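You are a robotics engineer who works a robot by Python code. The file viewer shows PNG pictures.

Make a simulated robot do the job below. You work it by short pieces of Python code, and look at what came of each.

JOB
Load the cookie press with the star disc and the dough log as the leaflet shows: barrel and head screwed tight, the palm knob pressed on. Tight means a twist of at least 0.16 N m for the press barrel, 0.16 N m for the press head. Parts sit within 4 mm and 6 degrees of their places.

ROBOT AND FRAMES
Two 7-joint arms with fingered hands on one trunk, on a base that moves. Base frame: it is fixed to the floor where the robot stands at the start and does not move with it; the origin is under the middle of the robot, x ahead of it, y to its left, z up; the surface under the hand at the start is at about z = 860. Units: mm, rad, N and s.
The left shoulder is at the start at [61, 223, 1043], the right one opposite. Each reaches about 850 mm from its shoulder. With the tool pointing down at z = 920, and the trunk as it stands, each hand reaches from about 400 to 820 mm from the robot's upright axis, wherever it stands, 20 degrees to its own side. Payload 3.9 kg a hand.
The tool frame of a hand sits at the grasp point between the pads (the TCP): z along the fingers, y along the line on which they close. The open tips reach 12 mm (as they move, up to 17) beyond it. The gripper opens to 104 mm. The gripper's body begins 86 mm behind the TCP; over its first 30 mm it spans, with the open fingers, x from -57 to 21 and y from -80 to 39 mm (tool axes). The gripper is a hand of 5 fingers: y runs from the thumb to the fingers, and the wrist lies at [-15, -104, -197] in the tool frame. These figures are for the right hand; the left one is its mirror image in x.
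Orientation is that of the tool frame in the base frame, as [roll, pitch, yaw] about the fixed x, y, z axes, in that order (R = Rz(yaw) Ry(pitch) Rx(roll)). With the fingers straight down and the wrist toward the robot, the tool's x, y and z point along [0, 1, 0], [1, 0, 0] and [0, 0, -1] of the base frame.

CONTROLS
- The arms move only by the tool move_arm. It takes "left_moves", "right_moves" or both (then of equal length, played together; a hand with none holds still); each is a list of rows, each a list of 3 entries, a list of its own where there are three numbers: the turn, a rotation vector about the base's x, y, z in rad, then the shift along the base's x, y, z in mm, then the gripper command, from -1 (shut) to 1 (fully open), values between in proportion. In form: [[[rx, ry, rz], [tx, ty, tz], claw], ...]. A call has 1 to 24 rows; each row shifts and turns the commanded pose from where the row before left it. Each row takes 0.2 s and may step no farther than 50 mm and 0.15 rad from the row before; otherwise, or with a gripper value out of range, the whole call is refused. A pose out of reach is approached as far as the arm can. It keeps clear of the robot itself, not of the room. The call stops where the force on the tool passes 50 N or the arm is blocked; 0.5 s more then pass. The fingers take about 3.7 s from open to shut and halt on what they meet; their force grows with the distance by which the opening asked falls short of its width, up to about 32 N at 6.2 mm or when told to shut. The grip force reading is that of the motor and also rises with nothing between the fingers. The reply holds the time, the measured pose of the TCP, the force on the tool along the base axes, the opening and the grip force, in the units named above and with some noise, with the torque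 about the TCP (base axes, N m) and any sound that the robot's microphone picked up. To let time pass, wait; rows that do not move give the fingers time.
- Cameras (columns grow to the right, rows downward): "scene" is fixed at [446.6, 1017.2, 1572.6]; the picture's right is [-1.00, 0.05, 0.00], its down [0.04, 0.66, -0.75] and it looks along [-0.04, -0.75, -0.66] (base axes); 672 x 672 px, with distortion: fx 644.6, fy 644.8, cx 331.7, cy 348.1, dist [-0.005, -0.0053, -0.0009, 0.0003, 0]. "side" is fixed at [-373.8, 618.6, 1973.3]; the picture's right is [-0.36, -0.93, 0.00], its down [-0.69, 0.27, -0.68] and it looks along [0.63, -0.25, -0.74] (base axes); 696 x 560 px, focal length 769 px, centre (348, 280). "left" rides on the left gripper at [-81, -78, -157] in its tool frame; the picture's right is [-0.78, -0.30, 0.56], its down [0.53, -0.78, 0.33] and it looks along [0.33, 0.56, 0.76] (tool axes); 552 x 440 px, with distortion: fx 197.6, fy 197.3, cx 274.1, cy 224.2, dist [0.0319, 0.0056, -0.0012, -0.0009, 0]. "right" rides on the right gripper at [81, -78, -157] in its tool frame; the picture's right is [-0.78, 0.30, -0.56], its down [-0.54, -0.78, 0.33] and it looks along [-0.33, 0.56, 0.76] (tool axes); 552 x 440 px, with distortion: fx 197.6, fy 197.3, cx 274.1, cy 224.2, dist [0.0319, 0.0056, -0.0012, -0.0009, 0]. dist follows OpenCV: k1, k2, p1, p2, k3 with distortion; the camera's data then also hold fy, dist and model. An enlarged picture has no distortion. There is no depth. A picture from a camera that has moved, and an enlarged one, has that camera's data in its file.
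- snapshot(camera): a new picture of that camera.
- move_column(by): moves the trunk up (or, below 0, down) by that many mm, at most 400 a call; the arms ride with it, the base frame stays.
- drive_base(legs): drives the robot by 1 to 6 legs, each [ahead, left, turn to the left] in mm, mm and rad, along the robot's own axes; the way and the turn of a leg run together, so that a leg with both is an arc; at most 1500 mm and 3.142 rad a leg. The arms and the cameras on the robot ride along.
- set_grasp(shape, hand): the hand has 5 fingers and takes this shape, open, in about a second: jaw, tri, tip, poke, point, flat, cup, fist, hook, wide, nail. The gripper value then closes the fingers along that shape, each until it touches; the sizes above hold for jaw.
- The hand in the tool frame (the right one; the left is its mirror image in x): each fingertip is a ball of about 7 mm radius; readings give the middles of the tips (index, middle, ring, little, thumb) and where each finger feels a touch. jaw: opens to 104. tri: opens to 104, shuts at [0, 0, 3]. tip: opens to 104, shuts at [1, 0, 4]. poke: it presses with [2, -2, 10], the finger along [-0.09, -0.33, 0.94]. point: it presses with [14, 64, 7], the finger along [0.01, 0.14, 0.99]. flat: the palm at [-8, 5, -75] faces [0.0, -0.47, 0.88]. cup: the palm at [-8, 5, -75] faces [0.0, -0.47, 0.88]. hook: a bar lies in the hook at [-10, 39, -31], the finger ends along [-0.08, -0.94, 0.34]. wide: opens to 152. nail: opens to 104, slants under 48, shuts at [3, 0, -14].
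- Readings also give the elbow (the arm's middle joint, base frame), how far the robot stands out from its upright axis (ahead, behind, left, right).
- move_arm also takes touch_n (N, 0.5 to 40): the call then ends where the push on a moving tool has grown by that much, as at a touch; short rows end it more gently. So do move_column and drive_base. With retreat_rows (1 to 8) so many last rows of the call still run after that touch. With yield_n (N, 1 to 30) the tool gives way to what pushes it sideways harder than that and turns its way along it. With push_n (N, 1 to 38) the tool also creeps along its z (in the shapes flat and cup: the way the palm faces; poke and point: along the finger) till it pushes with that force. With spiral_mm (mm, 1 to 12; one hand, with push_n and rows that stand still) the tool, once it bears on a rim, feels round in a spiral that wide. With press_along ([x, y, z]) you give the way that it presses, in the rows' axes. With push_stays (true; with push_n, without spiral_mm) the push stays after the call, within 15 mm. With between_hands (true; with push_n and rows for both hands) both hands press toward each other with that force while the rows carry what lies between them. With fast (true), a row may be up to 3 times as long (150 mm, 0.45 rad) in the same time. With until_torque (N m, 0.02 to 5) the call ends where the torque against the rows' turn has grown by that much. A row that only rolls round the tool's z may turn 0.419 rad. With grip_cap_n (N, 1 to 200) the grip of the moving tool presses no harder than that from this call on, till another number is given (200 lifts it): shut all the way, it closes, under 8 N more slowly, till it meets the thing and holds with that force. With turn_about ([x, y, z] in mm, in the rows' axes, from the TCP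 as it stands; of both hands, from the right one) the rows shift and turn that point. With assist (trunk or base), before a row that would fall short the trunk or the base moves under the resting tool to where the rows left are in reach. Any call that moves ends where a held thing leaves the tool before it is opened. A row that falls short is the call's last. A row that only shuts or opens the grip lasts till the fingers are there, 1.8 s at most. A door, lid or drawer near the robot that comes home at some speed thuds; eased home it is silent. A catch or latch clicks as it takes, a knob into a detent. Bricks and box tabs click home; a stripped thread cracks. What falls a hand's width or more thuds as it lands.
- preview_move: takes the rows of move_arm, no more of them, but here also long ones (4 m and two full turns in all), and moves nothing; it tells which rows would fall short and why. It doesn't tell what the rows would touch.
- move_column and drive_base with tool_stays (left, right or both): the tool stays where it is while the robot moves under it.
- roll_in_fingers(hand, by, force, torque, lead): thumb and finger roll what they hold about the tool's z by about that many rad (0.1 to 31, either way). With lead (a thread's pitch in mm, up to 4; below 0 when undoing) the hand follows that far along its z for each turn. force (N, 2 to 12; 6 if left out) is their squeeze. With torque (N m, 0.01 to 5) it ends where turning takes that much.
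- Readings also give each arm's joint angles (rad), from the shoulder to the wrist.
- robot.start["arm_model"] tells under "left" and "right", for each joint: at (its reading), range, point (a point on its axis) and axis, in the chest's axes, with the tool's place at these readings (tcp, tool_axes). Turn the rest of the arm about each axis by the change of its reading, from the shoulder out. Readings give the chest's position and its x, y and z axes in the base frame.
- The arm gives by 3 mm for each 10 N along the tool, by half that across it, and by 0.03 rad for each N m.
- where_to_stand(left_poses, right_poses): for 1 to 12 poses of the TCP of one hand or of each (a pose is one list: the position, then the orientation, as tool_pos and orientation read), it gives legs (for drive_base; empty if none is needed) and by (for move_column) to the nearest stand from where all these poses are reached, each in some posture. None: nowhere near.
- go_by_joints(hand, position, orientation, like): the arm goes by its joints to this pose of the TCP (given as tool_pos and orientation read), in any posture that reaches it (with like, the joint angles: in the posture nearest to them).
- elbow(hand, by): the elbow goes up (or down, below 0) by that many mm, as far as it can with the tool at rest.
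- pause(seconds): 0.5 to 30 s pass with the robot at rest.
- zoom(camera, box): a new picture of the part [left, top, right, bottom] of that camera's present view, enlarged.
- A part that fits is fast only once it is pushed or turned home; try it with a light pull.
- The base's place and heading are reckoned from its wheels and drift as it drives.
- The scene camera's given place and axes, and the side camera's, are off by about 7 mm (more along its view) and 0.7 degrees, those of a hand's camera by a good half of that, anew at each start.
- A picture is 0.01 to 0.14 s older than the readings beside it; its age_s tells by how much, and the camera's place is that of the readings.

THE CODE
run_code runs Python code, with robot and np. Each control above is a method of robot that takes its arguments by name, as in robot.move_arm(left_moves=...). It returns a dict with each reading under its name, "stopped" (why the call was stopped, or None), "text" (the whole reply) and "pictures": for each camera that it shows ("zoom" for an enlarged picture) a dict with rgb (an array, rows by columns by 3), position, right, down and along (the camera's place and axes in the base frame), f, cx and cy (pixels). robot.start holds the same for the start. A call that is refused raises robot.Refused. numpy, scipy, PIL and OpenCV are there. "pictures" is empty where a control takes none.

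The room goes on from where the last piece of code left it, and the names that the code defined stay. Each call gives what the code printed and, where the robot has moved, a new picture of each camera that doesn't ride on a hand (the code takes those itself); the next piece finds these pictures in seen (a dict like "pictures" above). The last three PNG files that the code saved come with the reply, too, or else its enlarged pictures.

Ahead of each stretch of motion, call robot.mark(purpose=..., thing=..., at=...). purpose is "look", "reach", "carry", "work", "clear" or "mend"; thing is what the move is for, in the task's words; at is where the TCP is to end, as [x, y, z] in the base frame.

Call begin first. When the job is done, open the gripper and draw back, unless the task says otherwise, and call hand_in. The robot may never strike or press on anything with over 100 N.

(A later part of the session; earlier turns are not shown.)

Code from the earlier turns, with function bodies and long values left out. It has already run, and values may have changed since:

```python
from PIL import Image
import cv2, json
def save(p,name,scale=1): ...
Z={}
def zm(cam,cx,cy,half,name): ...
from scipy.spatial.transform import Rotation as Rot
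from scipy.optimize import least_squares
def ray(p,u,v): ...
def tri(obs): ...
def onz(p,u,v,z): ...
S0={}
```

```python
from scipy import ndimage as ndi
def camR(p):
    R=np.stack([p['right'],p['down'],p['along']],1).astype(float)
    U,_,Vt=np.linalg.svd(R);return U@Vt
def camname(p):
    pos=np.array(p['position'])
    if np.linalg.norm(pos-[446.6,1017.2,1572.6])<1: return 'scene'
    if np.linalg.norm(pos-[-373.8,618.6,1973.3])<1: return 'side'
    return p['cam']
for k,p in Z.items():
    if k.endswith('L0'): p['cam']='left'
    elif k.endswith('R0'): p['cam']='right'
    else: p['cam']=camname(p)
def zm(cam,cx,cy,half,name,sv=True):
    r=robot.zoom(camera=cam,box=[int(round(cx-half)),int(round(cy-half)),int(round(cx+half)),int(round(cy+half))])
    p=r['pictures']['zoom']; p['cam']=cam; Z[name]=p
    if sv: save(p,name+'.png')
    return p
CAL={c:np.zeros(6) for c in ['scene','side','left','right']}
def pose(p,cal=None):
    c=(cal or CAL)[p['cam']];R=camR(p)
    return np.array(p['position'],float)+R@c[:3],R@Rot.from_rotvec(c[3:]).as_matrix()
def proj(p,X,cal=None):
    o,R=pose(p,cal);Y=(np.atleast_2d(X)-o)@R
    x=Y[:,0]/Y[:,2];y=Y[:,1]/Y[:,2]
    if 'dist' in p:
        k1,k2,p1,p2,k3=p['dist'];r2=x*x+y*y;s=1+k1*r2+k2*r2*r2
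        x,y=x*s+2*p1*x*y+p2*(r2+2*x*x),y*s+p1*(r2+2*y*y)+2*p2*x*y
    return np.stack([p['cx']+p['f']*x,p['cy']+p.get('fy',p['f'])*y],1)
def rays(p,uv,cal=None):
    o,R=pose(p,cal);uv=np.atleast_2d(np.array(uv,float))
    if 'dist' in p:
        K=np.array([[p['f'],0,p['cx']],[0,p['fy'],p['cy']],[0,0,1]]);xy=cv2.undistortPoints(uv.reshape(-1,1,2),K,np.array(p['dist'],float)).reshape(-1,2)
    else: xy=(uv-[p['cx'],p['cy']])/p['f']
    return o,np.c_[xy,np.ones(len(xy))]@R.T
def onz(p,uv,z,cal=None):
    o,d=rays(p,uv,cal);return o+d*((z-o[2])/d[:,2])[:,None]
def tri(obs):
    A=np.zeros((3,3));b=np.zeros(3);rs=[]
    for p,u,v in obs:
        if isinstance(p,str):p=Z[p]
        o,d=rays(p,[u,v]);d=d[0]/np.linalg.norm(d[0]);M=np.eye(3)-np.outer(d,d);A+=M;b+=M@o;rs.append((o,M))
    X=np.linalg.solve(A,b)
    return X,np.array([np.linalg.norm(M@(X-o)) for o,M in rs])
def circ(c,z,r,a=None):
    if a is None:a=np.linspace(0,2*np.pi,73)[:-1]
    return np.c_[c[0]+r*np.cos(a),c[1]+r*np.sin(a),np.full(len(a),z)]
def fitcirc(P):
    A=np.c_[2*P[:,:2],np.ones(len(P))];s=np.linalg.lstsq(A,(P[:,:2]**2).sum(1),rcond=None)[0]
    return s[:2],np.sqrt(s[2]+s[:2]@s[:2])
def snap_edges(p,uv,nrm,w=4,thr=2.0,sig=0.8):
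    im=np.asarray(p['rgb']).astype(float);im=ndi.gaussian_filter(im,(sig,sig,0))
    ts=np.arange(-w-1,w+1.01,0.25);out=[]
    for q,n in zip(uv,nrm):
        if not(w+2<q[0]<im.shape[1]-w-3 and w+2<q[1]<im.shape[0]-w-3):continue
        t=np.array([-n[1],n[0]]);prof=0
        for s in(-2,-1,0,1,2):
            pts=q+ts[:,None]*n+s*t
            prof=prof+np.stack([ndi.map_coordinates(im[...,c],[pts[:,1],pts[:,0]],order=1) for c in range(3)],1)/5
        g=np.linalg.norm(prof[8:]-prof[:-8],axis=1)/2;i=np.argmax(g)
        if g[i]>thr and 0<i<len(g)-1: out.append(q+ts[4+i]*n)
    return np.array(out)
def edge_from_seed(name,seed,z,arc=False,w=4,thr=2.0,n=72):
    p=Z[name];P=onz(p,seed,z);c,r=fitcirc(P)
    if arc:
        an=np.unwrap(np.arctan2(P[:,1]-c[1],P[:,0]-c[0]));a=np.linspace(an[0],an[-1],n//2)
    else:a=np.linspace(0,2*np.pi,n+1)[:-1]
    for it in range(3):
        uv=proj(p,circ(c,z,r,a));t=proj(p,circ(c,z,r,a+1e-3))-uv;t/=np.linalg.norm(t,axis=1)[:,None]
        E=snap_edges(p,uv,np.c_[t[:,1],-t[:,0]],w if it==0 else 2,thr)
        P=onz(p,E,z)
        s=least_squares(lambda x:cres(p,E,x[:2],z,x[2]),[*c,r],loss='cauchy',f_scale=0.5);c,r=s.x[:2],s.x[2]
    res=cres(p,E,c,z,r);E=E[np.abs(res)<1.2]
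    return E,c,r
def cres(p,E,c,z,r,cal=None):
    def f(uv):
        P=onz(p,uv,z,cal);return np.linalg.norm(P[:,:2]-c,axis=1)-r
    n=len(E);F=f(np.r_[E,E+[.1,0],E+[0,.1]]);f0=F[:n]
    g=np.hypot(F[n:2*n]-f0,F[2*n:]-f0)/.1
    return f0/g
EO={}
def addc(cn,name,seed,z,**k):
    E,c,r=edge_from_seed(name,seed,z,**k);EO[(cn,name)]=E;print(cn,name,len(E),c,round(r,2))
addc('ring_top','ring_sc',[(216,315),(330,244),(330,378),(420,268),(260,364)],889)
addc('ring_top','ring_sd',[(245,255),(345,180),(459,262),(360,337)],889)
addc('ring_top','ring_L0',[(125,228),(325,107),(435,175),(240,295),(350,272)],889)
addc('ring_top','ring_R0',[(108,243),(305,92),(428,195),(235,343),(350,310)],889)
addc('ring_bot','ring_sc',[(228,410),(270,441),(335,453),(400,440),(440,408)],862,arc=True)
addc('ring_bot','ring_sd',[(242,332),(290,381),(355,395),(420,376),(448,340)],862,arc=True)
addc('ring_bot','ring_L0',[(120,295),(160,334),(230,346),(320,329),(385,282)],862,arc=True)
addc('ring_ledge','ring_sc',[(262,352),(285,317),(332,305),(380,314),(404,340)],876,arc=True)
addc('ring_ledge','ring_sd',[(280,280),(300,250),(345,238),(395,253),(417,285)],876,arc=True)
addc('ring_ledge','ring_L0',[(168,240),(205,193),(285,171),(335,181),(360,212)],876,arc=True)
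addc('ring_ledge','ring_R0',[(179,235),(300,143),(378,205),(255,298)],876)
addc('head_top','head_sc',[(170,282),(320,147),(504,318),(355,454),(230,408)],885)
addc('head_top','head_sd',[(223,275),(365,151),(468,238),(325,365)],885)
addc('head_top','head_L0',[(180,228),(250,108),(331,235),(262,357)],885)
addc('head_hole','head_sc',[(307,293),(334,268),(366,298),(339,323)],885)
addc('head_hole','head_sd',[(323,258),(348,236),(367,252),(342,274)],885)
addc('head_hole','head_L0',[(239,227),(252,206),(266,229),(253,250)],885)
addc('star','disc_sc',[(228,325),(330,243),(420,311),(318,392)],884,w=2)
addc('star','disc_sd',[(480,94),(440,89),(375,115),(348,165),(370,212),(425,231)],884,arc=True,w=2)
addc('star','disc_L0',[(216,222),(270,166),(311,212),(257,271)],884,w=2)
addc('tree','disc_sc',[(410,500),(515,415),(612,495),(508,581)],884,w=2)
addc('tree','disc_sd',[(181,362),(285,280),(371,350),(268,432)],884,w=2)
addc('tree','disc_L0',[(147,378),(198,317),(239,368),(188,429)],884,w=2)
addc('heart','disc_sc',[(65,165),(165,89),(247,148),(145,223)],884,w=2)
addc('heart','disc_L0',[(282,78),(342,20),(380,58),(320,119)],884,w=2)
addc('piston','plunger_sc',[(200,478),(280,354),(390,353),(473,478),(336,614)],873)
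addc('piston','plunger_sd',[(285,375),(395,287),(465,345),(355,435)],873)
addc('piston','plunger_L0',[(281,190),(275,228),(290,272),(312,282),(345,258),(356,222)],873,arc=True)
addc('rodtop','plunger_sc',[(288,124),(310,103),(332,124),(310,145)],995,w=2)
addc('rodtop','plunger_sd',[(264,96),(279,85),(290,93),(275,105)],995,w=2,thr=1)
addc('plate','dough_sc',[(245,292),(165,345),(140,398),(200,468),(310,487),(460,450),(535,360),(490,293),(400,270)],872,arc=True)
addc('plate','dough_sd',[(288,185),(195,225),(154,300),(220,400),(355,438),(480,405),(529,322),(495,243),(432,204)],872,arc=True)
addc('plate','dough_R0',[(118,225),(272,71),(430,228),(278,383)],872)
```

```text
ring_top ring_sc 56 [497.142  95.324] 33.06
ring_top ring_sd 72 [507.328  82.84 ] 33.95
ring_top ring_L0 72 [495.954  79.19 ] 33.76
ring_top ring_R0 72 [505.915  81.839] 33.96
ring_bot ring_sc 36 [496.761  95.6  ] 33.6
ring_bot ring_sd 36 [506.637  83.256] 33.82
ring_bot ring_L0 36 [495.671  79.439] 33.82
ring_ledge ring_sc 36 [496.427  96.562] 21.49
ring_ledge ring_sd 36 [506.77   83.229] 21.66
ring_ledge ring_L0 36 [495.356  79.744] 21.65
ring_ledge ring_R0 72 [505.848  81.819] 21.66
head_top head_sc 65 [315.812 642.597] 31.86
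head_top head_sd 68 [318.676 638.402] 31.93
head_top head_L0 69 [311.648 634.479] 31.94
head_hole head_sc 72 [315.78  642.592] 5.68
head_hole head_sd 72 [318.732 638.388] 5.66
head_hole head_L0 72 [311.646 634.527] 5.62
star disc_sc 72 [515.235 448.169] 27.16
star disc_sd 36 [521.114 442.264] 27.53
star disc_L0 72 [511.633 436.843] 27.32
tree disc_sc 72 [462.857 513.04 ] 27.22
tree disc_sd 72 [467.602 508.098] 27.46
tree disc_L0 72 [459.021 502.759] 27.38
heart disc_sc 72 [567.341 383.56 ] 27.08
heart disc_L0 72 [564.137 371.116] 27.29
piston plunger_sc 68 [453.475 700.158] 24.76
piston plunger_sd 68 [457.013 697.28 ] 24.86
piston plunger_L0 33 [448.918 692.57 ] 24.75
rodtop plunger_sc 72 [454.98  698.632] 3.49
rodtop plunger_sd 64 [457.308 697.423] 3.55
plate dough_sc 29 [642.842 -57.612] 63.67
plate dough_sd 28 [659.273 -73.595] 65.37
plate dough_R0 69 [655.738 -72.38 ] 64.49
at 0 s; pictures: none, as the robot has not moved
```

```python
# circle model: name -> (centre group, z, r)
CM={'ring_top':['ring',889,34],'ring_bot':['ring',861,34],'ring_ledge':['ring',876,21.6],'head_top':['head',885,32],'head_hole':['head',885,5.6],
'star':['star',884,27.4],'tree':['tree',884,27.4],'heart':['heart',884,27.4],'piston':['plunger',873,24.8],'rodtop':['plunger',995,3.5],'plate':['plate',872,64.5]}
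CG={'ring':[501,85],'head':[316,638],'star':[516,442],'tree':[463,508],'heart':[566,377],'plunger':[453,697],'plate':[652,-68]}
PO={} # point obs: (pointname,picname)->uv
PM={}
ZPRI={'ring_bot':(860,2.0)}
def BA(verbose=True,extra=None):
    cams=list(CAL);cn=[c for c in CM if any(k[0]==c for k in EO)];gn=sorted({CM[c][0] for c in cn});pn=list(PM)
    x0=np.concatenate([CAL[c] for c in cams]+[CM[c][1:] for c in cn]+[CG[g] for g in gn]+[PM[q] for q in pn]).astype(float)
    def unp(x):
        i=0;cal={};cm={};cg={};pm={}
        for c in cams:cal[c]=x[i:i+6];i+=6
        for c in cn:cm[c]=x[i:i+2];i+=2
        for g in gn:cg[g]=x[i:i+2];i+=2
        for q in pn:pm[q]=x[i:i+3];i+=3
        return cal,cm,cg,pm
    def res(x,show=False):
        cal,cm,cg,pm=unp(x);out=[]
        for c in cams:
            s=1 if c in('scene','side') else 0.6
            out.append(cal[c]/(np.array([4,4,7,.007,.007,.007])*s))
        for (c,nm),E in EO.items():
            E=E[::3];p=Z[nm];r=cres(p,E,cg[CM[c][0]],cm[c][0],cm[c][1],cal)
            if show:print(c,nm,round(float(np.sqrt((r**2).mean())),2),end=' | ')
            out.append(r/(1.0 if p['cam'] in('scene','side') else 3.0*max(1,p['f']/1100)))
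        for (q,nm),uv in PO.items():
            p=Z[nm];r=proj(p,pm[q],cal)[0]-uv
            if show:print(q,nm,r.round(1),end=' | ')
            out.append(r/(1.0 if p['cam'] in('scene','side') else 2.0))
        for c,(z,s) in ZPRI.items():
            if c in cm: out.append([(cm[c][0]-z)/s])
        if extra: out.append(extra(cal,cm,cg,pm))
        return np.concatenate(out)
    s=least_squares(res,x0,x_scale='jac',loss='soft_l1',f_scale=2)
    cal,cm,cg,pm=unp(s.x);sd=unp(np.sqrt(np.diag(np.linalg.pinv(s.jac.T@s.jac))))
    if verbose:res(s.x,True);print()
    for c in cams:CAL[c]=cal[c];print(c,cal[c][:3],cal[c][3:]*1000,sd[0][c][:3],sd[0][c][3:]*1000)
    for c in cn:CM[c][1:]=list(cm[c]);print(c,cm[c],sd[1][c])
    for g in gn:CG[g]=cg[g];print(g,cg[g],sd[2][g])
    for q in pn:PM[q]=pm[q];print(q,pm[q],sd[3][q])
BA()
```

```text
ring_top ring_sc 0.66 | ring_top ring_sd 0.13 | ring_top ring_L0 0.14 | ring_top ring_R0 0.84 | ring_bot ring_sc 0.14 | ring_bot ring_sd 0.08 | ring_bot ring_L0 0.21 | ring_ledge ring_sc 0.3 | ring_ledge ring_sd 0.32 | ring_ledge ring_L0 0.35 | ring_ledge ring_R0 0.36 | head_top head_sc 0.29 | head_top head_sd 0.24 | head_top head_L0 0.25 | head_hole head_sc 0.15 | head_hole head_sd 0.13 | head_hole head_L0 0.23 | star disc_sc 0.13 | star disc_sd 0.15 | star disc_L0 0.22 | tree disc_sc 0.13 | tree disc_sd 0.21 | tree disc_L0 0.26 | heart disc_sc 0.13 | heart disc_L0 0.28 | piston plunger_sc 0.23 | piston plunger_sd 0.15 | piston plunger_L0 0.17 | rodtop plunger_sc 0.16 | rodtop plunger_sd 0.39 | plate dough_sc 1.22 | plate dough_sd 0.52 | plate dough_R0 1.01 | 
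scene [8.229 2.537 1.165] [  8.291 -13.137   4.538] [2.911 1.906 3.559] [0.932 1.983 1.768]
side [-0.298 -3.567 -0.113] [-3.969  2.831  2.43 ] [2.603 2.277 4.741] [1.336 1.809 1.94 ]
left [-1.473 -2.506  3.869] [ 3.907 -4.179 -2.706] [1.776 2.005 1.994] [2.865 2.267 2.149]
right [-0.042  1.732 -1.688] [-4.095  4.053  1.16 ] [2.041 2.083 2.069] [3.826 3.796 3.039]
ring_top [887.468  33.896] [1.709 0.134]
ring_bot [859.611  33.871] [1.746 0.24 ]
ring_ledge [873.51   21.772] [1.746 0.14 ]
head_top [883.294  31.944] [1.79  0.125]
head_hole [883.33   5.68] [1.791 0.039]
star [881.865  27.479] [1.718 0.12 ]
tree [882.064  27.463] [1.726 0.111]
heart [881.705  27.474] [1.763 0.125]
piston [872.129  24.848] [1.785 0.098]
rodtop [995.134   3.515] [1.654 0.033]
plate [872.013  64.994] [1.838 0.264]
head [318.025 636.327] [2.389 2.224]
heart [572.839 373.22 ] [2.399 2.065]
plate [653.026 -75.602] [2.715 2.53 ]
plunger [455.691 694.696] [2.485 2.398]
ring [503.677  80.03 ] [2.4   2.121]
star [519.594 439.265] [2.361 2.04 ]
tree [466.311 505.306] [2.346 2.072]
at 0 s; pictures: none, as the robot has not moved
```

```python
def rad_at(name,uv,c,z):
    P=onz(Z[name],uv,z);return np.linalg.norm(P[:,:2]-c,axis=1)
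def z_at(name,uv,c,r,near=True):
    o,d=rays(Z[name],uv);out=[]
    for dd in d:
        a=dd[:2]@dd[:2];b=2*dd[:2]@(o[:2]-c);cc=(o[:2]-c)@(o[:2]-c)-r*r;D=max(b*b-4*a*cc,0)
        t=(-b+(-1 if near else 1)*np.sqrt(D))/(2*a);out.append(o[2]+t*dd[2])
    return np.array(out)
def overlay(name,circs,out,scale=1.5,gain=1.0,pts=()):
    p=Z[name];im=np.clip(np.asarray(p['rgb']).astype(float)*gain,0,255).astype(np.uint8)
    im=cv2.resize(im,None,fx=scale,fy=scale,interpolation=cv2.INTER_CUBIC)
    for c,z,r in circs:
        for q in proj(p,circ(c,z,r)):
            if np.all(np.abs(q)<5000): cv2.circle(im,(int(round((q[0]+.5)*scale-.5)),int(round((q[1]+.5)*scale-.5))),1,(0,255,255),-1)
    for X in pts:
        q=proj(p,X)[0];cv2.drawMarker(im,(int(round((q[0]+.5)*scale-.5)),int(round((q[1]+.5)*scale-.5))),(255,0,255),cv2.MARKER_CROSS,10,1)
    Image.fromarray(im).save(out)
rc=CG['ring']
print('chamfer out r',rad_at('ring_R0',[(128,240),(300,106),(240,327),(411,198)],rc,887.5))
print('bore r at ledge',rad_at('ring_R0',[(153,240),(300,119)],rc,873.5),rad_at('ring_sc',[(332,291)],rc,873.5),rad_at('ring_sd',[(345,223)],rc,873.5),rad_at('ring_L0',[(285,153)],rc,873.5))
print('chamfer bottom z',z_at('ring_sc',[(332,258)],rc,28.2,False),z_at('ring_L0',[(305,125)],rc,28.2,False))
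addc('barrel_top','barrel_sc',[(220,155),(338,66),(474,165),(352,254)],970,w=2,thr=1)
addc('barrel_bot','barrel_sc',[(210,520),(240,580),(330,613),(410,583),(439,528)],860,w=2,thr=.7,arc=True)
addc('barrel_bot','barrel_L0',[(390,107),(438,140),(461,210),(440,270),(400,292)],860,w=2,thr=.7,arc=True)
addc('barrel_top','barrel_L0',[(88,208),(90,255),(112,310),(145,343),(185,355)],970,w=2,thr=.7,arc=True)
CM['barrel_top']=['barrel',970,28];CM['barrel_bot']=['barrel',860,28];CG['barrel']=[350,470]
addc('dough_top','dough_sc',[(249,243),(325,203),(386,232),(310,270)],924,w=2,thr=1)
addc('dough_top','dough_sd',[(297,190),(355,152),(423,195),(363,234)],924,w=2,thr=1)
addc('dough_top','dough_R0',[(275,190),(330,136),(385,192),(330,246)],924,w=2,thr=1)
CM['dough_top']=['dough',924,21];CG['dough']=[652,-75]
BA()
```

```text
chamfer out r [30.011 30.085 29.951 30.182]
bore r at ledge [27.058 28.551] [28.581] [28.055] [28.572]
chamfer bottom z [886.093] [886.36]
barrel_top barrel_sc 48 [350.85  455.419] 29.26
barrel_bot barrel_sc 36 [353.314 472.119] 27.93
barrel_bot barrel_L0 36 [353.51  473.294] 28.02
barrel_top barrel_L0 36 [356.528 485.482] 29.34
dough_top dough_sc 59 [653.471 -76.181] 20.9
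dough_top dough_sd 63 [653.567 -75.888] 20.97
dough_top dough_R0 48 [653.501 -75.814] 21.02
ring_top ring_sc 0.67 | ring_top ring_sd 0.12 | ring_top ring_L0 0.2 | ring_top ring_R0 0.75 | ring_bot ring_sc 0.14 | ring_bot ring_sd 0.07 | ring_bot ring_L0 0.19 | ring_ledge ring_sc 0.28 | ring_ledge ring_sd 0.33 | ring_ledge ring_L0 0.37 | ring_ledge ring_R0 0.36 | head_top head_sc 0.3 | head_top head_sd 0.24 | head_top head_L0 0.18 | head_hole head_sc 0.14 | head_hole head_sd 0.13 | head_hole head_L0 0.23 | star disc_sc 0.13 | star disc_sd 0.14 | star disc_L0 0.33 | tree disc_sc 0.13 | tree disc_sd 0.2 | tree disc_L0 0.29 | heart disc_sc 0.13 | heart disc_L0 0.28 | piston plunger_sc 0.2 | piston plunger_sd 0.14 | piston plunger_L0 0.24 | rodtop plunger_sc 0.14 | rodtop plunger_sd 0.38 | plate dough_sc 1.25 | plate dough_sd 0.54 | plate dough_R0 1.07 | barrel_top barrel_sc 0.43 | barrel_bot barrel_sc 0.22 | barrel_bot barrel_L0 0.65 | barrel_top barrel_L0 1.31 | dough_top dough_sc 0.27 | dough_top dough_sd 0.34 | dough_top dough_R0 0.32 | 
scene [7.502 2.753 1.195] [  8.637 -13.121   4.868] [2.854 1.872 3.527] [0.897 1.961 1.738]
side [-0.118 -3.441  0.157] [-3.468  2.684  2.542] [2.598 2.193 4.698] [1.268 1.778 1.913]
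left [-1.312 -1.968  3.846] [ 6.453 -5.163 -3.645] [1.743 1.902 1.959] [2.64  2.161 2.052]
right [ 0.181  1.474 -1.416] [-3.746  4.479  1.238] [2.019 2.026 2.024] [3.707 3.799 2.661]
ring_top [887.593  33.908] [1.701 0.133]
ring_bot [859.731  33.874] [1.738 0.238]
ring_ledge [873.65   21.772] [1.737 0.14 ]
head_top [883.104  31.953] [1.779 0.124]
head_hole [883.14    5.682] [1.779 0.039]
star [881.896  27.48 ] [1.711 0.12 ]
tree [882.022  27.471] [1.719 0.111]
heart [881.914  27.475] [1.754 0.124]
piston [872.042  24.853] [1.777 0.097]
rodtop [994.982   3.516] [1.641 0.033]
plate [872.274  65.006] [1.821 0.264]
barrel_top [988.224  28.362] [1.593 0.13 ]
barrel_bot [860.631  27.872] [1.813 0.183]
dough_top [924.532  20.936] [1.706 0.103]
barrel [354.221 472.446] [2.188 1.918]
dough [653.974 -75.922] [2.59  2.456]
head [318.798 636.127] [2.308 2.196]
heart [573.55  373.146] [2.298 2.017]
plate [653.654 -75.806] [2.602 2.486]
plunger [456.489 694.516] [2.405 2.365]
ring [504.34   79.795] [2.282 2.07 ]
star [520.345 439.067] [2.262 1.998]
tree [467.075 505.095] [2.252 2.034]
at 0 s; pictures: none, as the robot has not moved
```

```python
bc=CG['barrel']
print('collar',z_at('barrel_sc',[(347,317),(346,338)],bc,31.5),z_at('barrel_sc',[(338,113),(338,134)],bc,31.5,False))
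overlay('barrel_sc',[(bc,988.2,28.2),(bc,988.2,26),(bc,860,28),(bc,969,31.5)],'a.png',gain=2)
kt,_=tri([('knob_sc',337,308),('knob_sd',351,256),('knob_L0',279,220)]);print('knob top',kt,_)
kc=kt[:2]
print('knob stem r',rad_at('knob_sc',[(340,429),(298,405),(382,403)],kc,860))
overlay('knob_sc',[(kc,890,23),(kc,880,23),(kc,860,11.5),(kc,893,19)],'b.png',gain=1.2)
dc=CG['dough']
print('dough bot',z_at('dough_sc',[(335,429)],dc,23),z_at('dough_sd',[(340,364)],dc,23))
overlay('dough_sc',[(dc,922,23),(dc,867,23)],'c.png',gain=1.2)
print('disc thick',z_at('disc_sc',[(318,397)],CG['star'],27.48))
print('head bot',z_at('head_sc',[(345,524)],CG['head'],34),rad_at('head_sc',[(345,524)],CG['head'],860),rad_at('head_sd',[(340,414)],CG['head'],860),rad_at('head_L0',[(380,220)],CG['head'],860))
print('head top thick',z_at('head_sc',[(333,279)],CG['head'],5.68,False))
print('piston bot',z_at('plunger_sc',[(338,638)],CG['plunger'],24.85))
print('rod r',rad_at('plunger_sc',[(279,127),(342,127)],CG['plunger'],993.5))
FS={k:dict(v,cam=k) for k,v in robot.start['pictures'].items()}
for h in S0:S0[h]['cam']=h
print('table front edge',onz(FS['scene'],[(251,220),(390,395),(615,670)],860),onz(FS['side'],[(566,218),(370,385),(170,558)],860))
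print('table end',onz(FS['scene'],[(110,254)],860),onz(FS['side'],[(440,140)],860))
print('board',onz(FS['scene'],[(229,402),(192,425),(298,532),(339,505)],868))
print('leaflet bottom',onz(FS['side'],[(430,166),(249,265),(64,386)],860),onz(FS['scene'],[(165,408)],860))
print('leaflet top',tri([(FS['side'],387,36),(S0['right'],431/1.5,137/1.5)]),tri([(FS['side'],231,119),(S0['left'],310/1.5,124/1.5)]),tri([(FS['side'],187,125),(S0['left'],273/1.5,165/1.5)]))
print('wall at floor',onz(S0['right'],[(278/1.5,490/1.5),(264/1.5,655/1.5)],0),onz(FS['scene'],[(410,415),(480,387)],0))
```

```text
collar [971.233 964.304] [969.633 962.671]
knob top [439.896 322.964 891.867] [0.276 0.717 0.899]
knob stem r [11.477 11.435 10.676]
dough bot [865.467] [866.166]
disc thick [879.711]
head bot [860.09] [33.955] [33.78] [33.893]
head top thick [879.066]
piston bot [862.067]
rod r [5.002 5.201]
table front edge [[ 566.679 -242.182  860.   ]
 [ 324.703  314.19   860.   ]
 [ 133.207  739.47   860.   ]] [[ 567.584 -248.815  860.   ]
 [ 327.724  300.284  860.   ]
 [ 152.779  692.833  860.   ]]
table end [[ 848.622 -123.32   860.   ]] [[ 905.937 -118.977  860.   ]]
board [[572.133 322.792 868.   ]
 [623.096 367.062 868.   ]
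 [468.692 556.522 868.   ]
 [415.146 518.956 868.   ]]
leaflet bottom [[828.356 -55.756 860.   ]
 [682.004 414.01  860.   ]
 [521.337 796.767 860.   ]] [[670.679 322.084 860.   ]]
leaflet top (array([ 966.805,    0.902, 1122.306]), array([0.439, 0.439])) (array([ 802.273,  386.79 , 1123.624]), array([0.105, 0.105])) (array([ 813.691,  467.204, 1123.231]), array([0.804, 0.804]))
wall at floor [[ 509.587 -292.479    0.   ]
 [  98.342 -498.7      0.   ]] [[ 130.556 -442.158    0.   ]
 [-129.623 -559.761    0.   ]]
at 0 s; pictures: a.png, b.png, c.png
```

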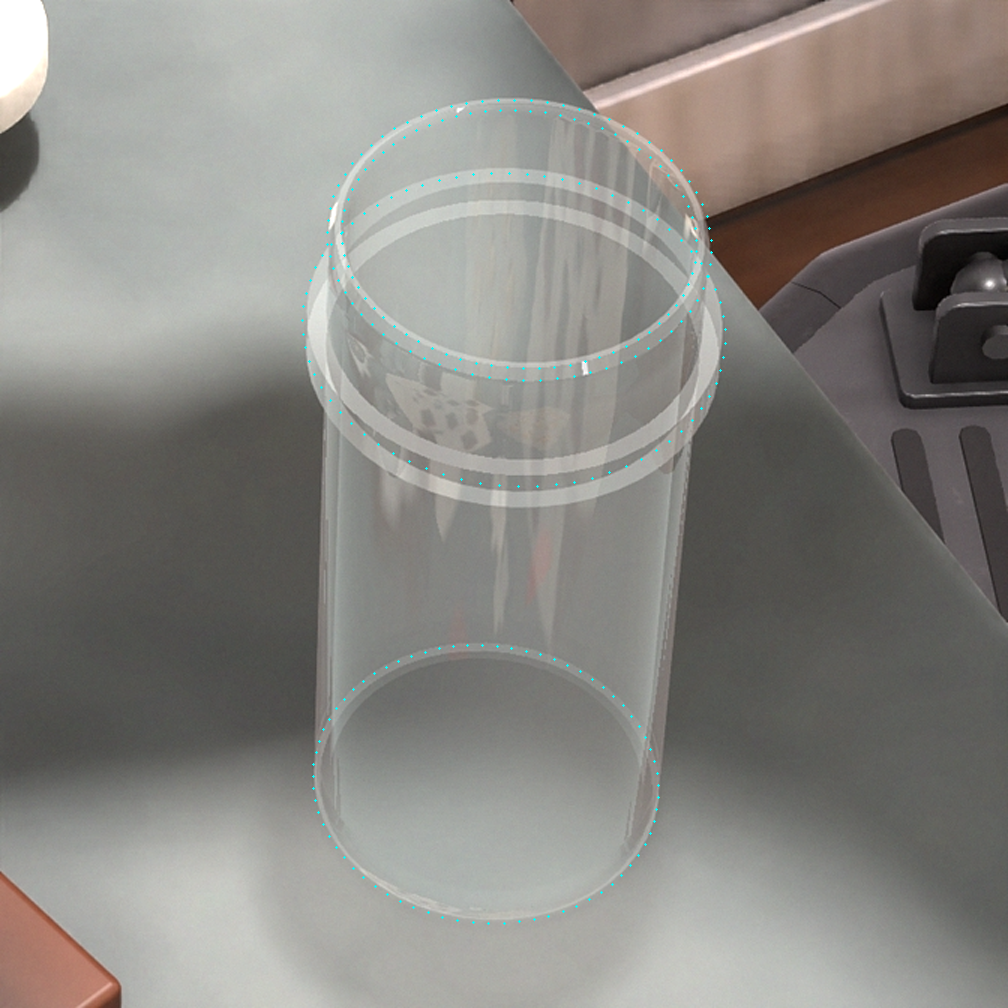

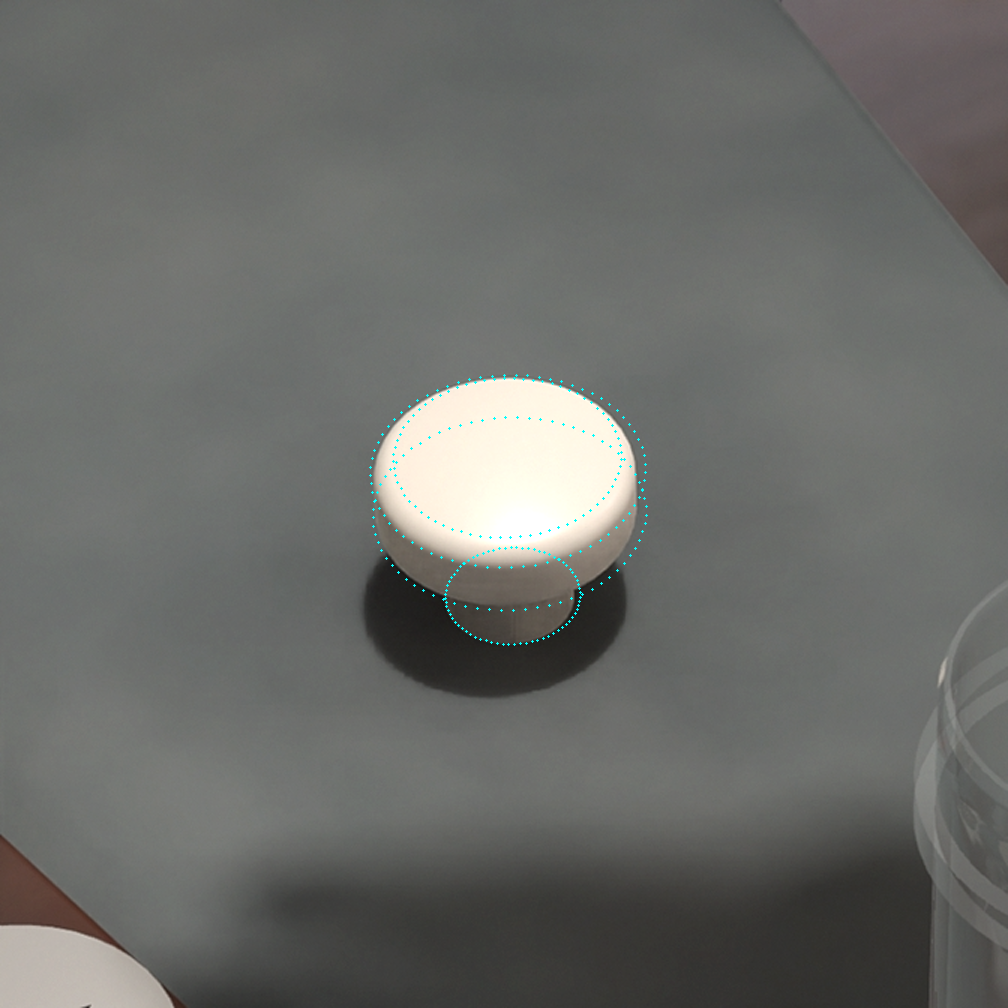

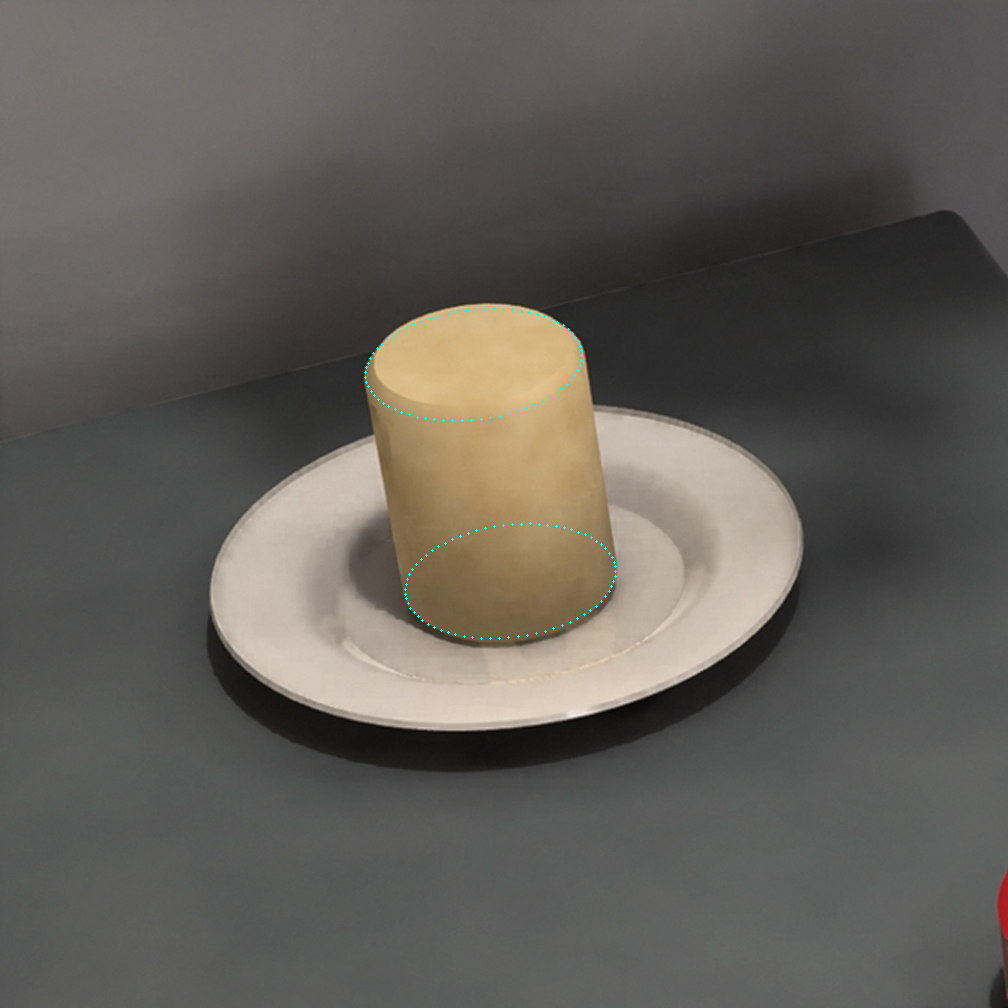

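```python
AM=robot.start['arm_model']
ST=dict(robot.start)
def chest(st=None):
    st=st or ST
    return np.array(st['chest position'],float),np.array(st['chest axes'],float).T
def rodr(a,t):
    K=np.array([[0,-a[2],a[1]],[a[2],0,-a[0]],[-a[1],a[0],0]]);return np.eye(3)+np.sin(t)*K+(1-np.cos(t))*K@K
AMn={h:dict(P=np.array(AM[h]['point']),A=np.array(AM[h]['axis'])/np.linalg.norm(AM[h]['axis'],axis=1)[:,None],at=np.array(AM[h]['at']),tcp=np.array(AM[h]['tcp']),T=np.array(AM[h]['tool_axes']).T,rng=np.array(AM[h]['range'])) for h in AM}
def fk(h,q,ch=None):
    m=AMn[h];t,R=ch or chest();pts=[];axs=[]
    for i in range(7):
        pts.append(R@m['P'][i]+t);axs.append(R@m['A'][i])
        Ri=rodr(m['A'][i],q[i]-m['at'][i]);t=t+R@(m['P'][i]-Ri@m['P'][i]);R=R@Ri
    return R@m['tcp']+t,R@m['T'],np.array(pts),np.array(axs)
for h in AM:
    p,R,pts,ax=fk(h,ST[h+'_joint angles']);print(h,p,R,pts,sep='\n');print('in tool',(pts[5:]-p)@R,ax[6]@R)
U=np.array([.915,.403,0]);V=np.array([-.403,.915,0])
r=robot.preview_move(left_moves=[[[0,0,0],[130,60,-150],0.3],[[0,0,0],[0,0,-70],0.3]])
print(r)
r=robot.preview_move(right_moves=[[[0,0,0],[90,-13,-200],0.3],[[0,0,0],[0,0,-70],0.3]])
print(r)
def down(yaw): return Rot.from_euler('xyz',[np.pi,0,np.pi/2+yaw]).as_matrix()
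def P6(p,R): return [float(x) for x in list(p)+list(Rot.from_matrix(R).as_euler('xyz'))]
r=robot.where_to_stand(left_poses=[P6([520,439,882],down(0.6)),P6([504,80,890],down(-0.5)),P6([354,472,980],down(0.6)),P6([456,694,980],down(0.8)),P6([319,636,875],down(0.8)),P6([504,80,1140],down(-0.5))])
print(r)
print('other table',onz(FS['scene'],[(618,170),(671,200)],860),onz(FS['scene'],[(618,170),(671,200)],750))
```

```text
left
[ 388.223  376.649 1104.336]
[[-0.001  1.     0.001]
 [ 1.     0.001  0.002]
 [ 0.002  0.001 -1.   ]]
[[  60.894  153.99  1042.427]
 [  60.912  223.49  1042.415]
 [  91.459  316.903 1041.664]
 [ 172.595  531.765 1056.996]
 [ 214.617  497.832 1139.663]
 [ 283.481  391.151 1301.434]
 [ 316.673  391.295 1257.585]]
in tool [[  14.953 -104.527 -197.201]
 [  14.99   -71.38  -153.312]] [ 0.    -0.602 -0.799]
right
[ 561.835  -63.803 1191.698]
[[-0.     1.    -0.001]
 [ 1.     0.    -0.   ]
 [-0.    -0.001 -1.   ]]
[[  60.921 -153.111 1042.507]
 [  60.885 -222.611 1042.422]
 [ 138.622 -250.338 1095.827]
 [ 322.22  -296.212 1226.958]
 [ 374.895 -235.092 1283.936]
 [ 457.484  -78.796 1389.013]
 [ 490.624  -78.806 1345.04 ]]
in tool [[ -14.973 -104.51  -197.239]
 [ -14.992  -71.335 -153.289]] [-0.     0.602  0.799]
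{'stopped': None, 'text': 'every row is in reach\nleft fingertips at the last pose, as now bent (base frame): [[577.0, 431.0, 881.0], [578.0, 448.0, 880.0], [579.0, 465.0, 884.0], [576.0, 480.0, 903.0], [460.0, 437.0, 882.0]]', 'every row is in reach': '', 'left fingertips at the last pose, as now bent (base frame)': [[577.0, 431.0, 881.0], [578.0, 448.0, 880.0], [579.0, 465.0, 884.0], [576.0, 480.0, 903.0], [460.0, 437.0, 882.0]], 'pictures': {}}
{'stopped': None, 'text': 'every row is in reach\nright fingertips at the last pose, as now bent (base frame): [[710.0, -71.0, 919.0], [711.0, -88.0, 918.0], [711.0, -105.0, 922.0], [710.0, -120.0, 941.0], [593.0, -77.0, 920.0]]', 'every row is in reach': '', 'right fingertips at the last pose, as now bent (base frame)': [[710.0, -71.0, 919.0], [711.0, -88.0, 918.0], [711.0, -105.0, 922.0], [710.0, -120.0, 941.0], [593.0, -77.0, 920.0]], 'pictures': {}}
{'stopped': None, 'text': 'legs: [[0.0, 75.0, 0.0]]\nby: 0.0', 'legs': [[0.0, 75.0, 0.0]], 'by': 0.0, 'pictures': {}}
other table [[-320.567 -425.28   860.   ]
 [-381.646 -267.961  860.   ]] [[-438.313 -649.048  750.   ]
 [-508.859 -467.346  750.   ]]
at 0 s; pictures: scene, side
```

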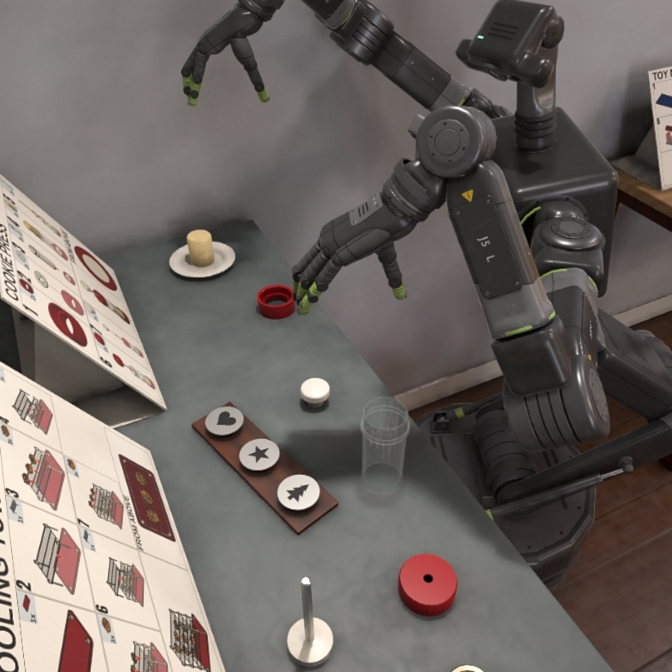

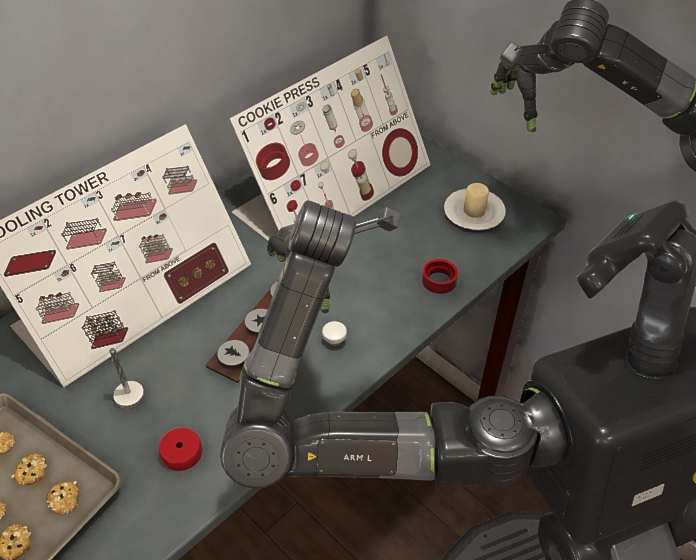

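```python
def sp1(a,p,q):
    p=p-a*(a@p);q=q-a*(a@q);return np.arctan2(a@np.cross(p,q),p@q)
def sp2(a1,a2,p,q):
    c=a1@a2;al=(c*(a2@p)-a1@q)/(c*c-1);be=(c*(a1@q)-a2@p)/(c*c-1);x=np.cross(a1,a2)
    g2=(p@p-al*al-be*be-2*al*be*c)/(x@x)
    if g2<0:g2=0
    out=[]
    for s in(1,-1):
        z=al*a1+be*a2+s*np.sqrt(g2)*x;out.append((sp1(a1,z,q),sp1(a2,p,z)))
    return out
def wrapq(q,rng):
    mid=rng.mean(1);return (q-mid+np.pi)%(2*np.pi)-np.pi+mid
def nrm(v):return v/np.linalg.norm(v)
def ik(h,p,R,sw,ch):
    m=AMn[h];t,C=ch;p=C.T@(np.array(p)-t);R=C.T@R;A=m['A'];S,E0,W0=m['P'][1],m['P'][3],m['P'][5]
    W=p+R@(m['T'].T@(W0-m['tcp']));l1=np.linalg.norm(E0-S);l2=np.linalg.norm(W0-E0);d=np.linalg.norm(W-S)
    if d>l1+l2-3 or d<50:return []
    n=(W-S)/d;a=(l1*l1-l2*l2+d*d)/(2*d);rr=np.sqrt(l1*l1-a*a);dn=C.T@np.array([0,0,-1.]);e1=nrm(dn-n*(n@dn));e2=np.cross(n,e1)*(1 if h=='left' else -1)
    E=S+a*n+rr*(np.cos(sw)*e1+np.sin(sw)*e2)
    def fr(S,E,W):
        x=nrm(E-S);z=nrm(np.cross(x,W-E));return np.stack([x,np.cross(z,x),z],1)
    Rs=fr(S,E,W)@fr(S,E0,W0).T
    q4=sp1(A[3],W0-E0,Rs.T@(W-E));Rw=(Rs@rodr(A[3],q4)).T@R@m['T'].T;out=[]
    for q1,q2 in sp2(A[0],A[1],A[2],Rs@A[2]):
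        q3=sp1(A[2],A[3],(rodr(A[0],q1)@rodr(A[1],q2)).T@Rs@A[3])
        for q5,q6 in sp2(A[4],A[5],A[6],Rw@A[6]):
            q7=sp1(A[6],A[5],(rodr(A[4],q5)@rodr(A[5],q6)).T@Rw@A[5])
            q=wrapq(np.array([q1,q2,q3,q4,q5,q6,q7])+m['at'],m['rng'])
            mg=np.minimum(q-m['rng'][:,0],m['rng'][:,1]-q).min()
            if np.sign(q[5])==np.sign(m['at'][5]): out.append((mg,q,C@E+t,C@W+t))
    return sorted(out,key=lambda x:-x[0])
SW=np.radians(np.arange(0,151,10))
def feas(h,p,R,ch,mg=0.05):
    return [(int(round(np.degrees(s))),)+o[0] for s in SW for o in [ik(h,p,R,s,ch)] if o and o[0][0]>mg]
def chs(dx,dy,dh,dz):
    t,C=chest(robot.start);Rz=rodr(np.array([0,0,1.]),dh);return Rz@t+[dx,dy,dz],Rz@C
def rngs(f):return (f[0][0],f[-1][0]) if f else None
print(rngs(feas('left',ST['left_tool_pos'],down(0),chest(),-.02)),rngs(feas('right',ST['right_tool_pos'],down(0),chest(),-.02)))
for cand in [(0,0,0,0),(-40,180,0,0),(-40,180,0,150),(-80,180,0,200),(-20,200,0,200),(-70,170,.4,200)]:
    ch=chs(*cand);print(cand)
    for nm,p in [('ring1000',[504,80,1000]),('ring1110',[504,80,1120]),('ring900',[504,80,900]),('star',[520,439,888]),('barrel',[354,472,985]),('plunger',[456,694,985]),('head',[319,636,880]),('knob',[440,323,892])]:
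        print('  ',nm,[(y,rngs(f)) for y in range(-180,121,30) for f in [feas('left',p,down(np.radians(y)),ch)] if f])
    for nm,p in [('R dough',[654,-76,915]),('R ring',[504,80,1070])]:
        print('  ',nm,[(y,rngs(f),int(min(o[3]@V for o in f))) for y in range(-30,91,30) for f in [feas('right',p,down(np.radians(y)),ch)] if f])
```

```text
0, (70, 140)), (90, (100, 140)), (120, (110, 130))]
   barrel [(-150, (130, 150)), (-120, (110, 130)), (-90, (70, 120)), (-60, (50, 120)), (-30, (40, 120)), (0, (40, 130)), (30, (60, 130)), (60, (80, 130)), (90, (100, 140)), (120, (120, 140))]
   plunger [(0, (0, 130)), (30, (0, 150)), (60, (0, 150)), (90, (0, 150)), (120, (90, 150))]
   head [(-180, (120, 150)), (-120, (130, 150)), (-90, (100, 130)), (-60, (60, 120)), (-30, (30, 120)), (0, (20, 130)), (30, (20, 150)), (60, (30, 150)), (90, (70, 150)), (120, (100, 150))]
   knob [(-180, (110, 130)), (-150, (100, 140)), (-120, (70, 130)), (-90, (50, 120)), (-60, (40, 130)), (-30, (30, 140)), (0, (40, 140)), (30, (70, 140)), (60, (100, 130)), (90, (110, 130)), (120, (120, 130))]
   R dough [(-30, (0, 150), -412), (0, (40, 140), -451), (30, (50, 130), -469), (60, (0, 140), -459), (90, (0, 140), -405)]
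   R ring [(-30, (110, 150), -291), (0, (80, 150), -347), (30, (50, 150), -387), (60, (60, 150), -403), (90, (30, 150), -387)]
(-40, 180, 0, 0)
   ring1000 [(-120, (30, 120)), (-90, (10, 130)), (-60, (10, 140)), (-30, (20, 150)), (0, (60, 150)), (30, (90, 150))]
   ring1110 [(-90, (20, 120)), (-60, (20, 140)), (-30, (40, 150)), (0, (70, 150)), (30, (100, 150))]
   ring900 [(-120, (20, 120)), (-90, (10, 130)), (-60, (10, 150)), (-30, (10, 150)), (0, (40, 150)), (30, (80, 150)), (60, (110, 110))]
   star [(-150, (120, 130)), (-120, (70, 120)), (-90, (40, 120)), (-60, (20, 130)), (-30, (20, 140)), (0, (30, 130)), (30, (60, 130)), (60, (90, 130)), (90, (110, 140)), (120, (120, 140))]
   barrel [(-180, (120, 130)), (-150, (100, 130)), (-120, (70, 120)), (-90, (50, 120)), (-60, (40, 120)), (-30, (40, 130)), (0, (60, 130)), (30, (80, 130)), (60, (110, 130)), (90, (120, 130)), (120, (130, 130))]
   plunger [(-90, (100, 120)), (-60, (50, 120)), (-30, (30, 120)), (0, (30, 140)), (30, (40, 140)), (60, (70, 140)), (90, (100, 140)), (120, (120, 140))]
   head [(-180, (120, 120)), (-150, (110, 150)), (-120, (90, 140)), (-90, (60, 130)), (-60, (40, 120)), (-30, (30, 130)), (0, (30, 140)), (30, (50, 140)), (60, (80, 140)), (90, (100, 140)), (120, (110, 140))]
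   knob [(-180, (110, 140)), (-150, (80, 130)), (-120, (50, 120)), (-90, (30, 120)), (-60, (30, 130)), (-30, (30, 130)), (0, (60, 130)), (30, (90, 140)), (60, (110, 150)), (90, (120, 150)), (120, (150, 150))]
   R dough [(-30, (50, 130), -308), (0, (30, 130), -329), (30, (0, 130), -325), (60, (0, 130), -296)]
   R ring [(-30, (100, 150), -255), (0, (70, 150), -293), (30, (50, 140), -314), (60, (100, 130), -303), (90, (40, 140), -292)]
(-40, 180, 0, 150)
   ring1000 [(-120, (10, 120)), (-90, (0, 130)), (-60, (10, 150)), (-30, (10, 150)), (0, (20, 150)), (30, (70, 140)), (60, (100, 100))]
   ring1110 [(-120, (30, 120)), (-90, (10, 130)), (-60, (10, 140)), (-30, (20, 150)), (0, (60, 150)), (30, (90, 150))]
   ring900 [(-120, (10, 120)), (-90, (0, 130)), (-60, (0, 140)), (-30, (0, 150)), (0, (10, 150)), (30, (30, 130))]
   star [(-180, (110, 130)), (-150, (80, 140)), (-120, (50, 130)), (-90, (20, 120)), (-60, (0, 130)), (-30, (0, 140)), (0, (0, 140)), (30, (0, 130)), (60, (0, 130)), (90, (90, 130)), (120, (100, 140))]
   barrel [(-180, (100, 130)), (-150, (80, 140)), (-120, (60, 130)), (-90, (40, 130)), (-60, (30, 130)), (-30, (30, 140)), (60, (100, 130)), (90, (110, 130))]
   plunger [(-180, (140, 140)), (-120, (130, 130)), (-90, (60, 130)), (-60, (30, 120)), (-30, (10, 130)), (0, (0, 140)), (30, (0, 150)), (60, (0, 150)), (90, (80, 150)), (120, (100, 140))]
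   head [(-180, (100, 130)), (-150, (90, 150)), (-120, (70, 140)), (-90, (50, 130)), (-60, (30, 130)), (-30, (20, 150)), (0, (0, 150)), (30, (0, 150)), (60, (0, 150)), (90, (90, 150)), (120, (100, 150))]
   knob [(-180, (80, 140)), (-150, (60, 130)), (-120, (40, 130)), (-90, (20, 130)), (-60, (0, 130)), (-30, (0, 130)), (0, (0, 130)), (30, (0, 140)), (60, (90, 140)), (90, (100, 140))]
   R dough [(-30, (50, 130), -307), (0, (30, 130), -328), (30, (0, 130), -328), (60, (0, 140), -294)]
   R ring [(-30, (80, 150), -284), (0, (50, 140), -318), (30, (30, 130), -337), (60, (20, 130), -321), (90, (30, 130), -321)]
(-80, 180, 0, 200)
   ring1000 [(-90, (0, 130)), (-60, (0, 140)), (-30, (10, 150)), (0, (20, 150)), (30, (40, 140))]
   ring1110 [(-90, (10, 120)), (-60, (10, 140)), (-30, (20, 150)), (0, (30, 150)), (30, (70, 150))]
   ring900 [(-90, (0, 120)), (-60, (0, 140)), (-30, (0, 140)), (0, (10, 140)), (30, (30, 120))]
   star [(-90, (0, 120)), (-60, (0, 130)), (-30, (0, 130)), (0, (0, 130)), (30, (0, 130)), (60, (0, 130)), (90, (0, 140)), (120, (80, 140))]
   barrel [(-180, (100, 130)), (-150, (80, 140)), (-120, (60, 130)), (-90, (40, 130)), (-60, (30, 150)), (-30, (20, 150)), (0, (10, 150)), (30, (50, 140)), (60, (90, 130)), (90, (100, 130))]
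   plunger [(-60, (10, 120)), (-30, (0, 130)), (0, (0, 140)), (30, (0, 150)), (60, (0, 150)), (90, (0, 150)), (120, (90, 140))]
   head [(-180, (90, 120)), (-150, (80, 150)), (-120, (70, 130)), (-90, (40, 130)), (-60, (20, 130)), (-30, (0, 150)), (0, (0, 150)), (30, (0, 150)), (60, (0, 150)), (90, (0, 150)), (120, (90, 150))]
   knob [(-180, (80, 140)), (-150, (60, 140)), (-120, (30, 130)), (-90, (0, 130)), (-60, (0, 130)), (-30, (0, 130)), (0, (0, 130)), (30, (0, 130)), (60, (0, 140)), (90, (90, 140))]
   R dough [(-30, (0, 140), -253), (0, (40, 140), -278), (30, (0, 140), -267)]
   R ring [(-30, (70, 150), -261), (0, (40, 140), -295), (30, (40, 130), -313), (60, (10, 130), -311), (90, (20, 140), -289)]
(-20, 200, 0, 200)
   ring1000 [(-120, (10, 120)), (-90, (10, 130)), (-60, (10, 150)), (-30, (10, 150)), (0, (20, 150)), (30, (70, 130))]
   ring1110 [(-120, (20, 120)), (-90, (10, 130)), (-60, (10, 150)), (-30, (20, 150)), (0, (60, 150)), (30, (90, 140))]
   ring900 [(-120, (10, 120)), (-90, (0, 130)), (-60, (0, 140)), (-30, (0, 140)), (0, (10, 140)), (30, (30, 120))]
   star [(-180, (90, 140)), (-150, (70, 140)), (-120, (40, 130)), (-90, (10, 130)), (-60, (0, 130)), (-30, (0, 140)), (0, (0, 120)), (30, (0, 130)), (60, (0, 130)), (90, (90, 130)), (120, (100, 140))]
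   barrel [(-180, (90, 130)), (-150, (70, 140)), (-120, (60, 130)), (-90, (40, 130)), (-60, (30, 150)), (-30, (20, 150)), (60, (100, 130)), (120, (110, 110))]
   plunger [(-150, (110, 130)), (-120, (90, 130)), (-90, (50, 130)), (-60, (30, 120)), (-30, (10, 130)), (0, (0, 140)), (30, (0, 150)), (60, (0, 150)), (90, (80, 150)), (120, (100, 150))]
   head [(-180, (90, 140)), (-150, (80, 150)), (-120, (70, 150)), (-90, (50, 140)), (-60, (30, 130)), (-30, (10, 150)), (0, (0, 150)), (30, (0, 150)), (60, (0, 150)), (90, (0, 140)), (120, (100, 100))]
   knob [(-180, (80, 140)), (-150, (50, 130)), (-120, (30, 130)), (-90, (10, 130)), (-60, (0, 130)), (-30, (0, 130)), (0, (0, 130)), (30, (0, 130)), (60, (90, 140))]
   R dough [(-30, (60, 130), -308), (0, (30, 130), -326), (30, (0, 130), -326), (60, (0, 140), -297)]
   R ring [(-30, (80, 150), -293), (0, (50, 140), -324), (30, (30, 130), -341), (60, (20, 130), -327), (90, (30, 130), -328)]
(-70, 170, 0.4, 200)
   ring1000 []
   ring1110 []
   ring900 []
   star [(-60, (0, 120)), (-30, (0, 140)), (0, (0, 140)), (30, (0, 140)), (60, (0, 140))]
   barrel [(-180, (110, 140)), (-150, (90, 140)), (-120, (60, 130)), (-90, (30, 120)), (-60, (20, 130)), (-30, (0, 130)), (0, (0, 130)), (30, (0, 140)), (60, (80, 140)), (90, (100, 150)), (120, (110, 150))]
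   plunger [(-30, (0, 120)), (0, (0, 130)), (30, (0, 130)), (60, (0, 130)), (90, (0, 140))]
   head [(-150, (90, 140)), (-120, (60, 140)), (-90, (30, 130)), (-60, (10, 120)), (-30, (0, 150)), (0, (0, 150)), (30, (0, 140)), (60, (0, 130)), (90, (0, 130)), (120, (90, 130))]
   knob [(-120, (0, 120)), (-90, (0, 120)), (-60, (0, 130)), (-30, (0, 140)), (0, (0, 140)), (30, (0, 140)), (60, (10, 140)), (90, (70, 120))]
   R dough [(-30, (60, 150), -328), (0, (30, 150), -343), (30, (0, 150), -337), (60, (0, 130), -327)]
   R ring [(-30, (90, 130), -306), (0, (50, 140), -336), (30, (30, 140), -352), (60, (20, 150), -320), (90, (30, 150), -344)]
at 0 s; pictures: none, as the robot has not moved
```

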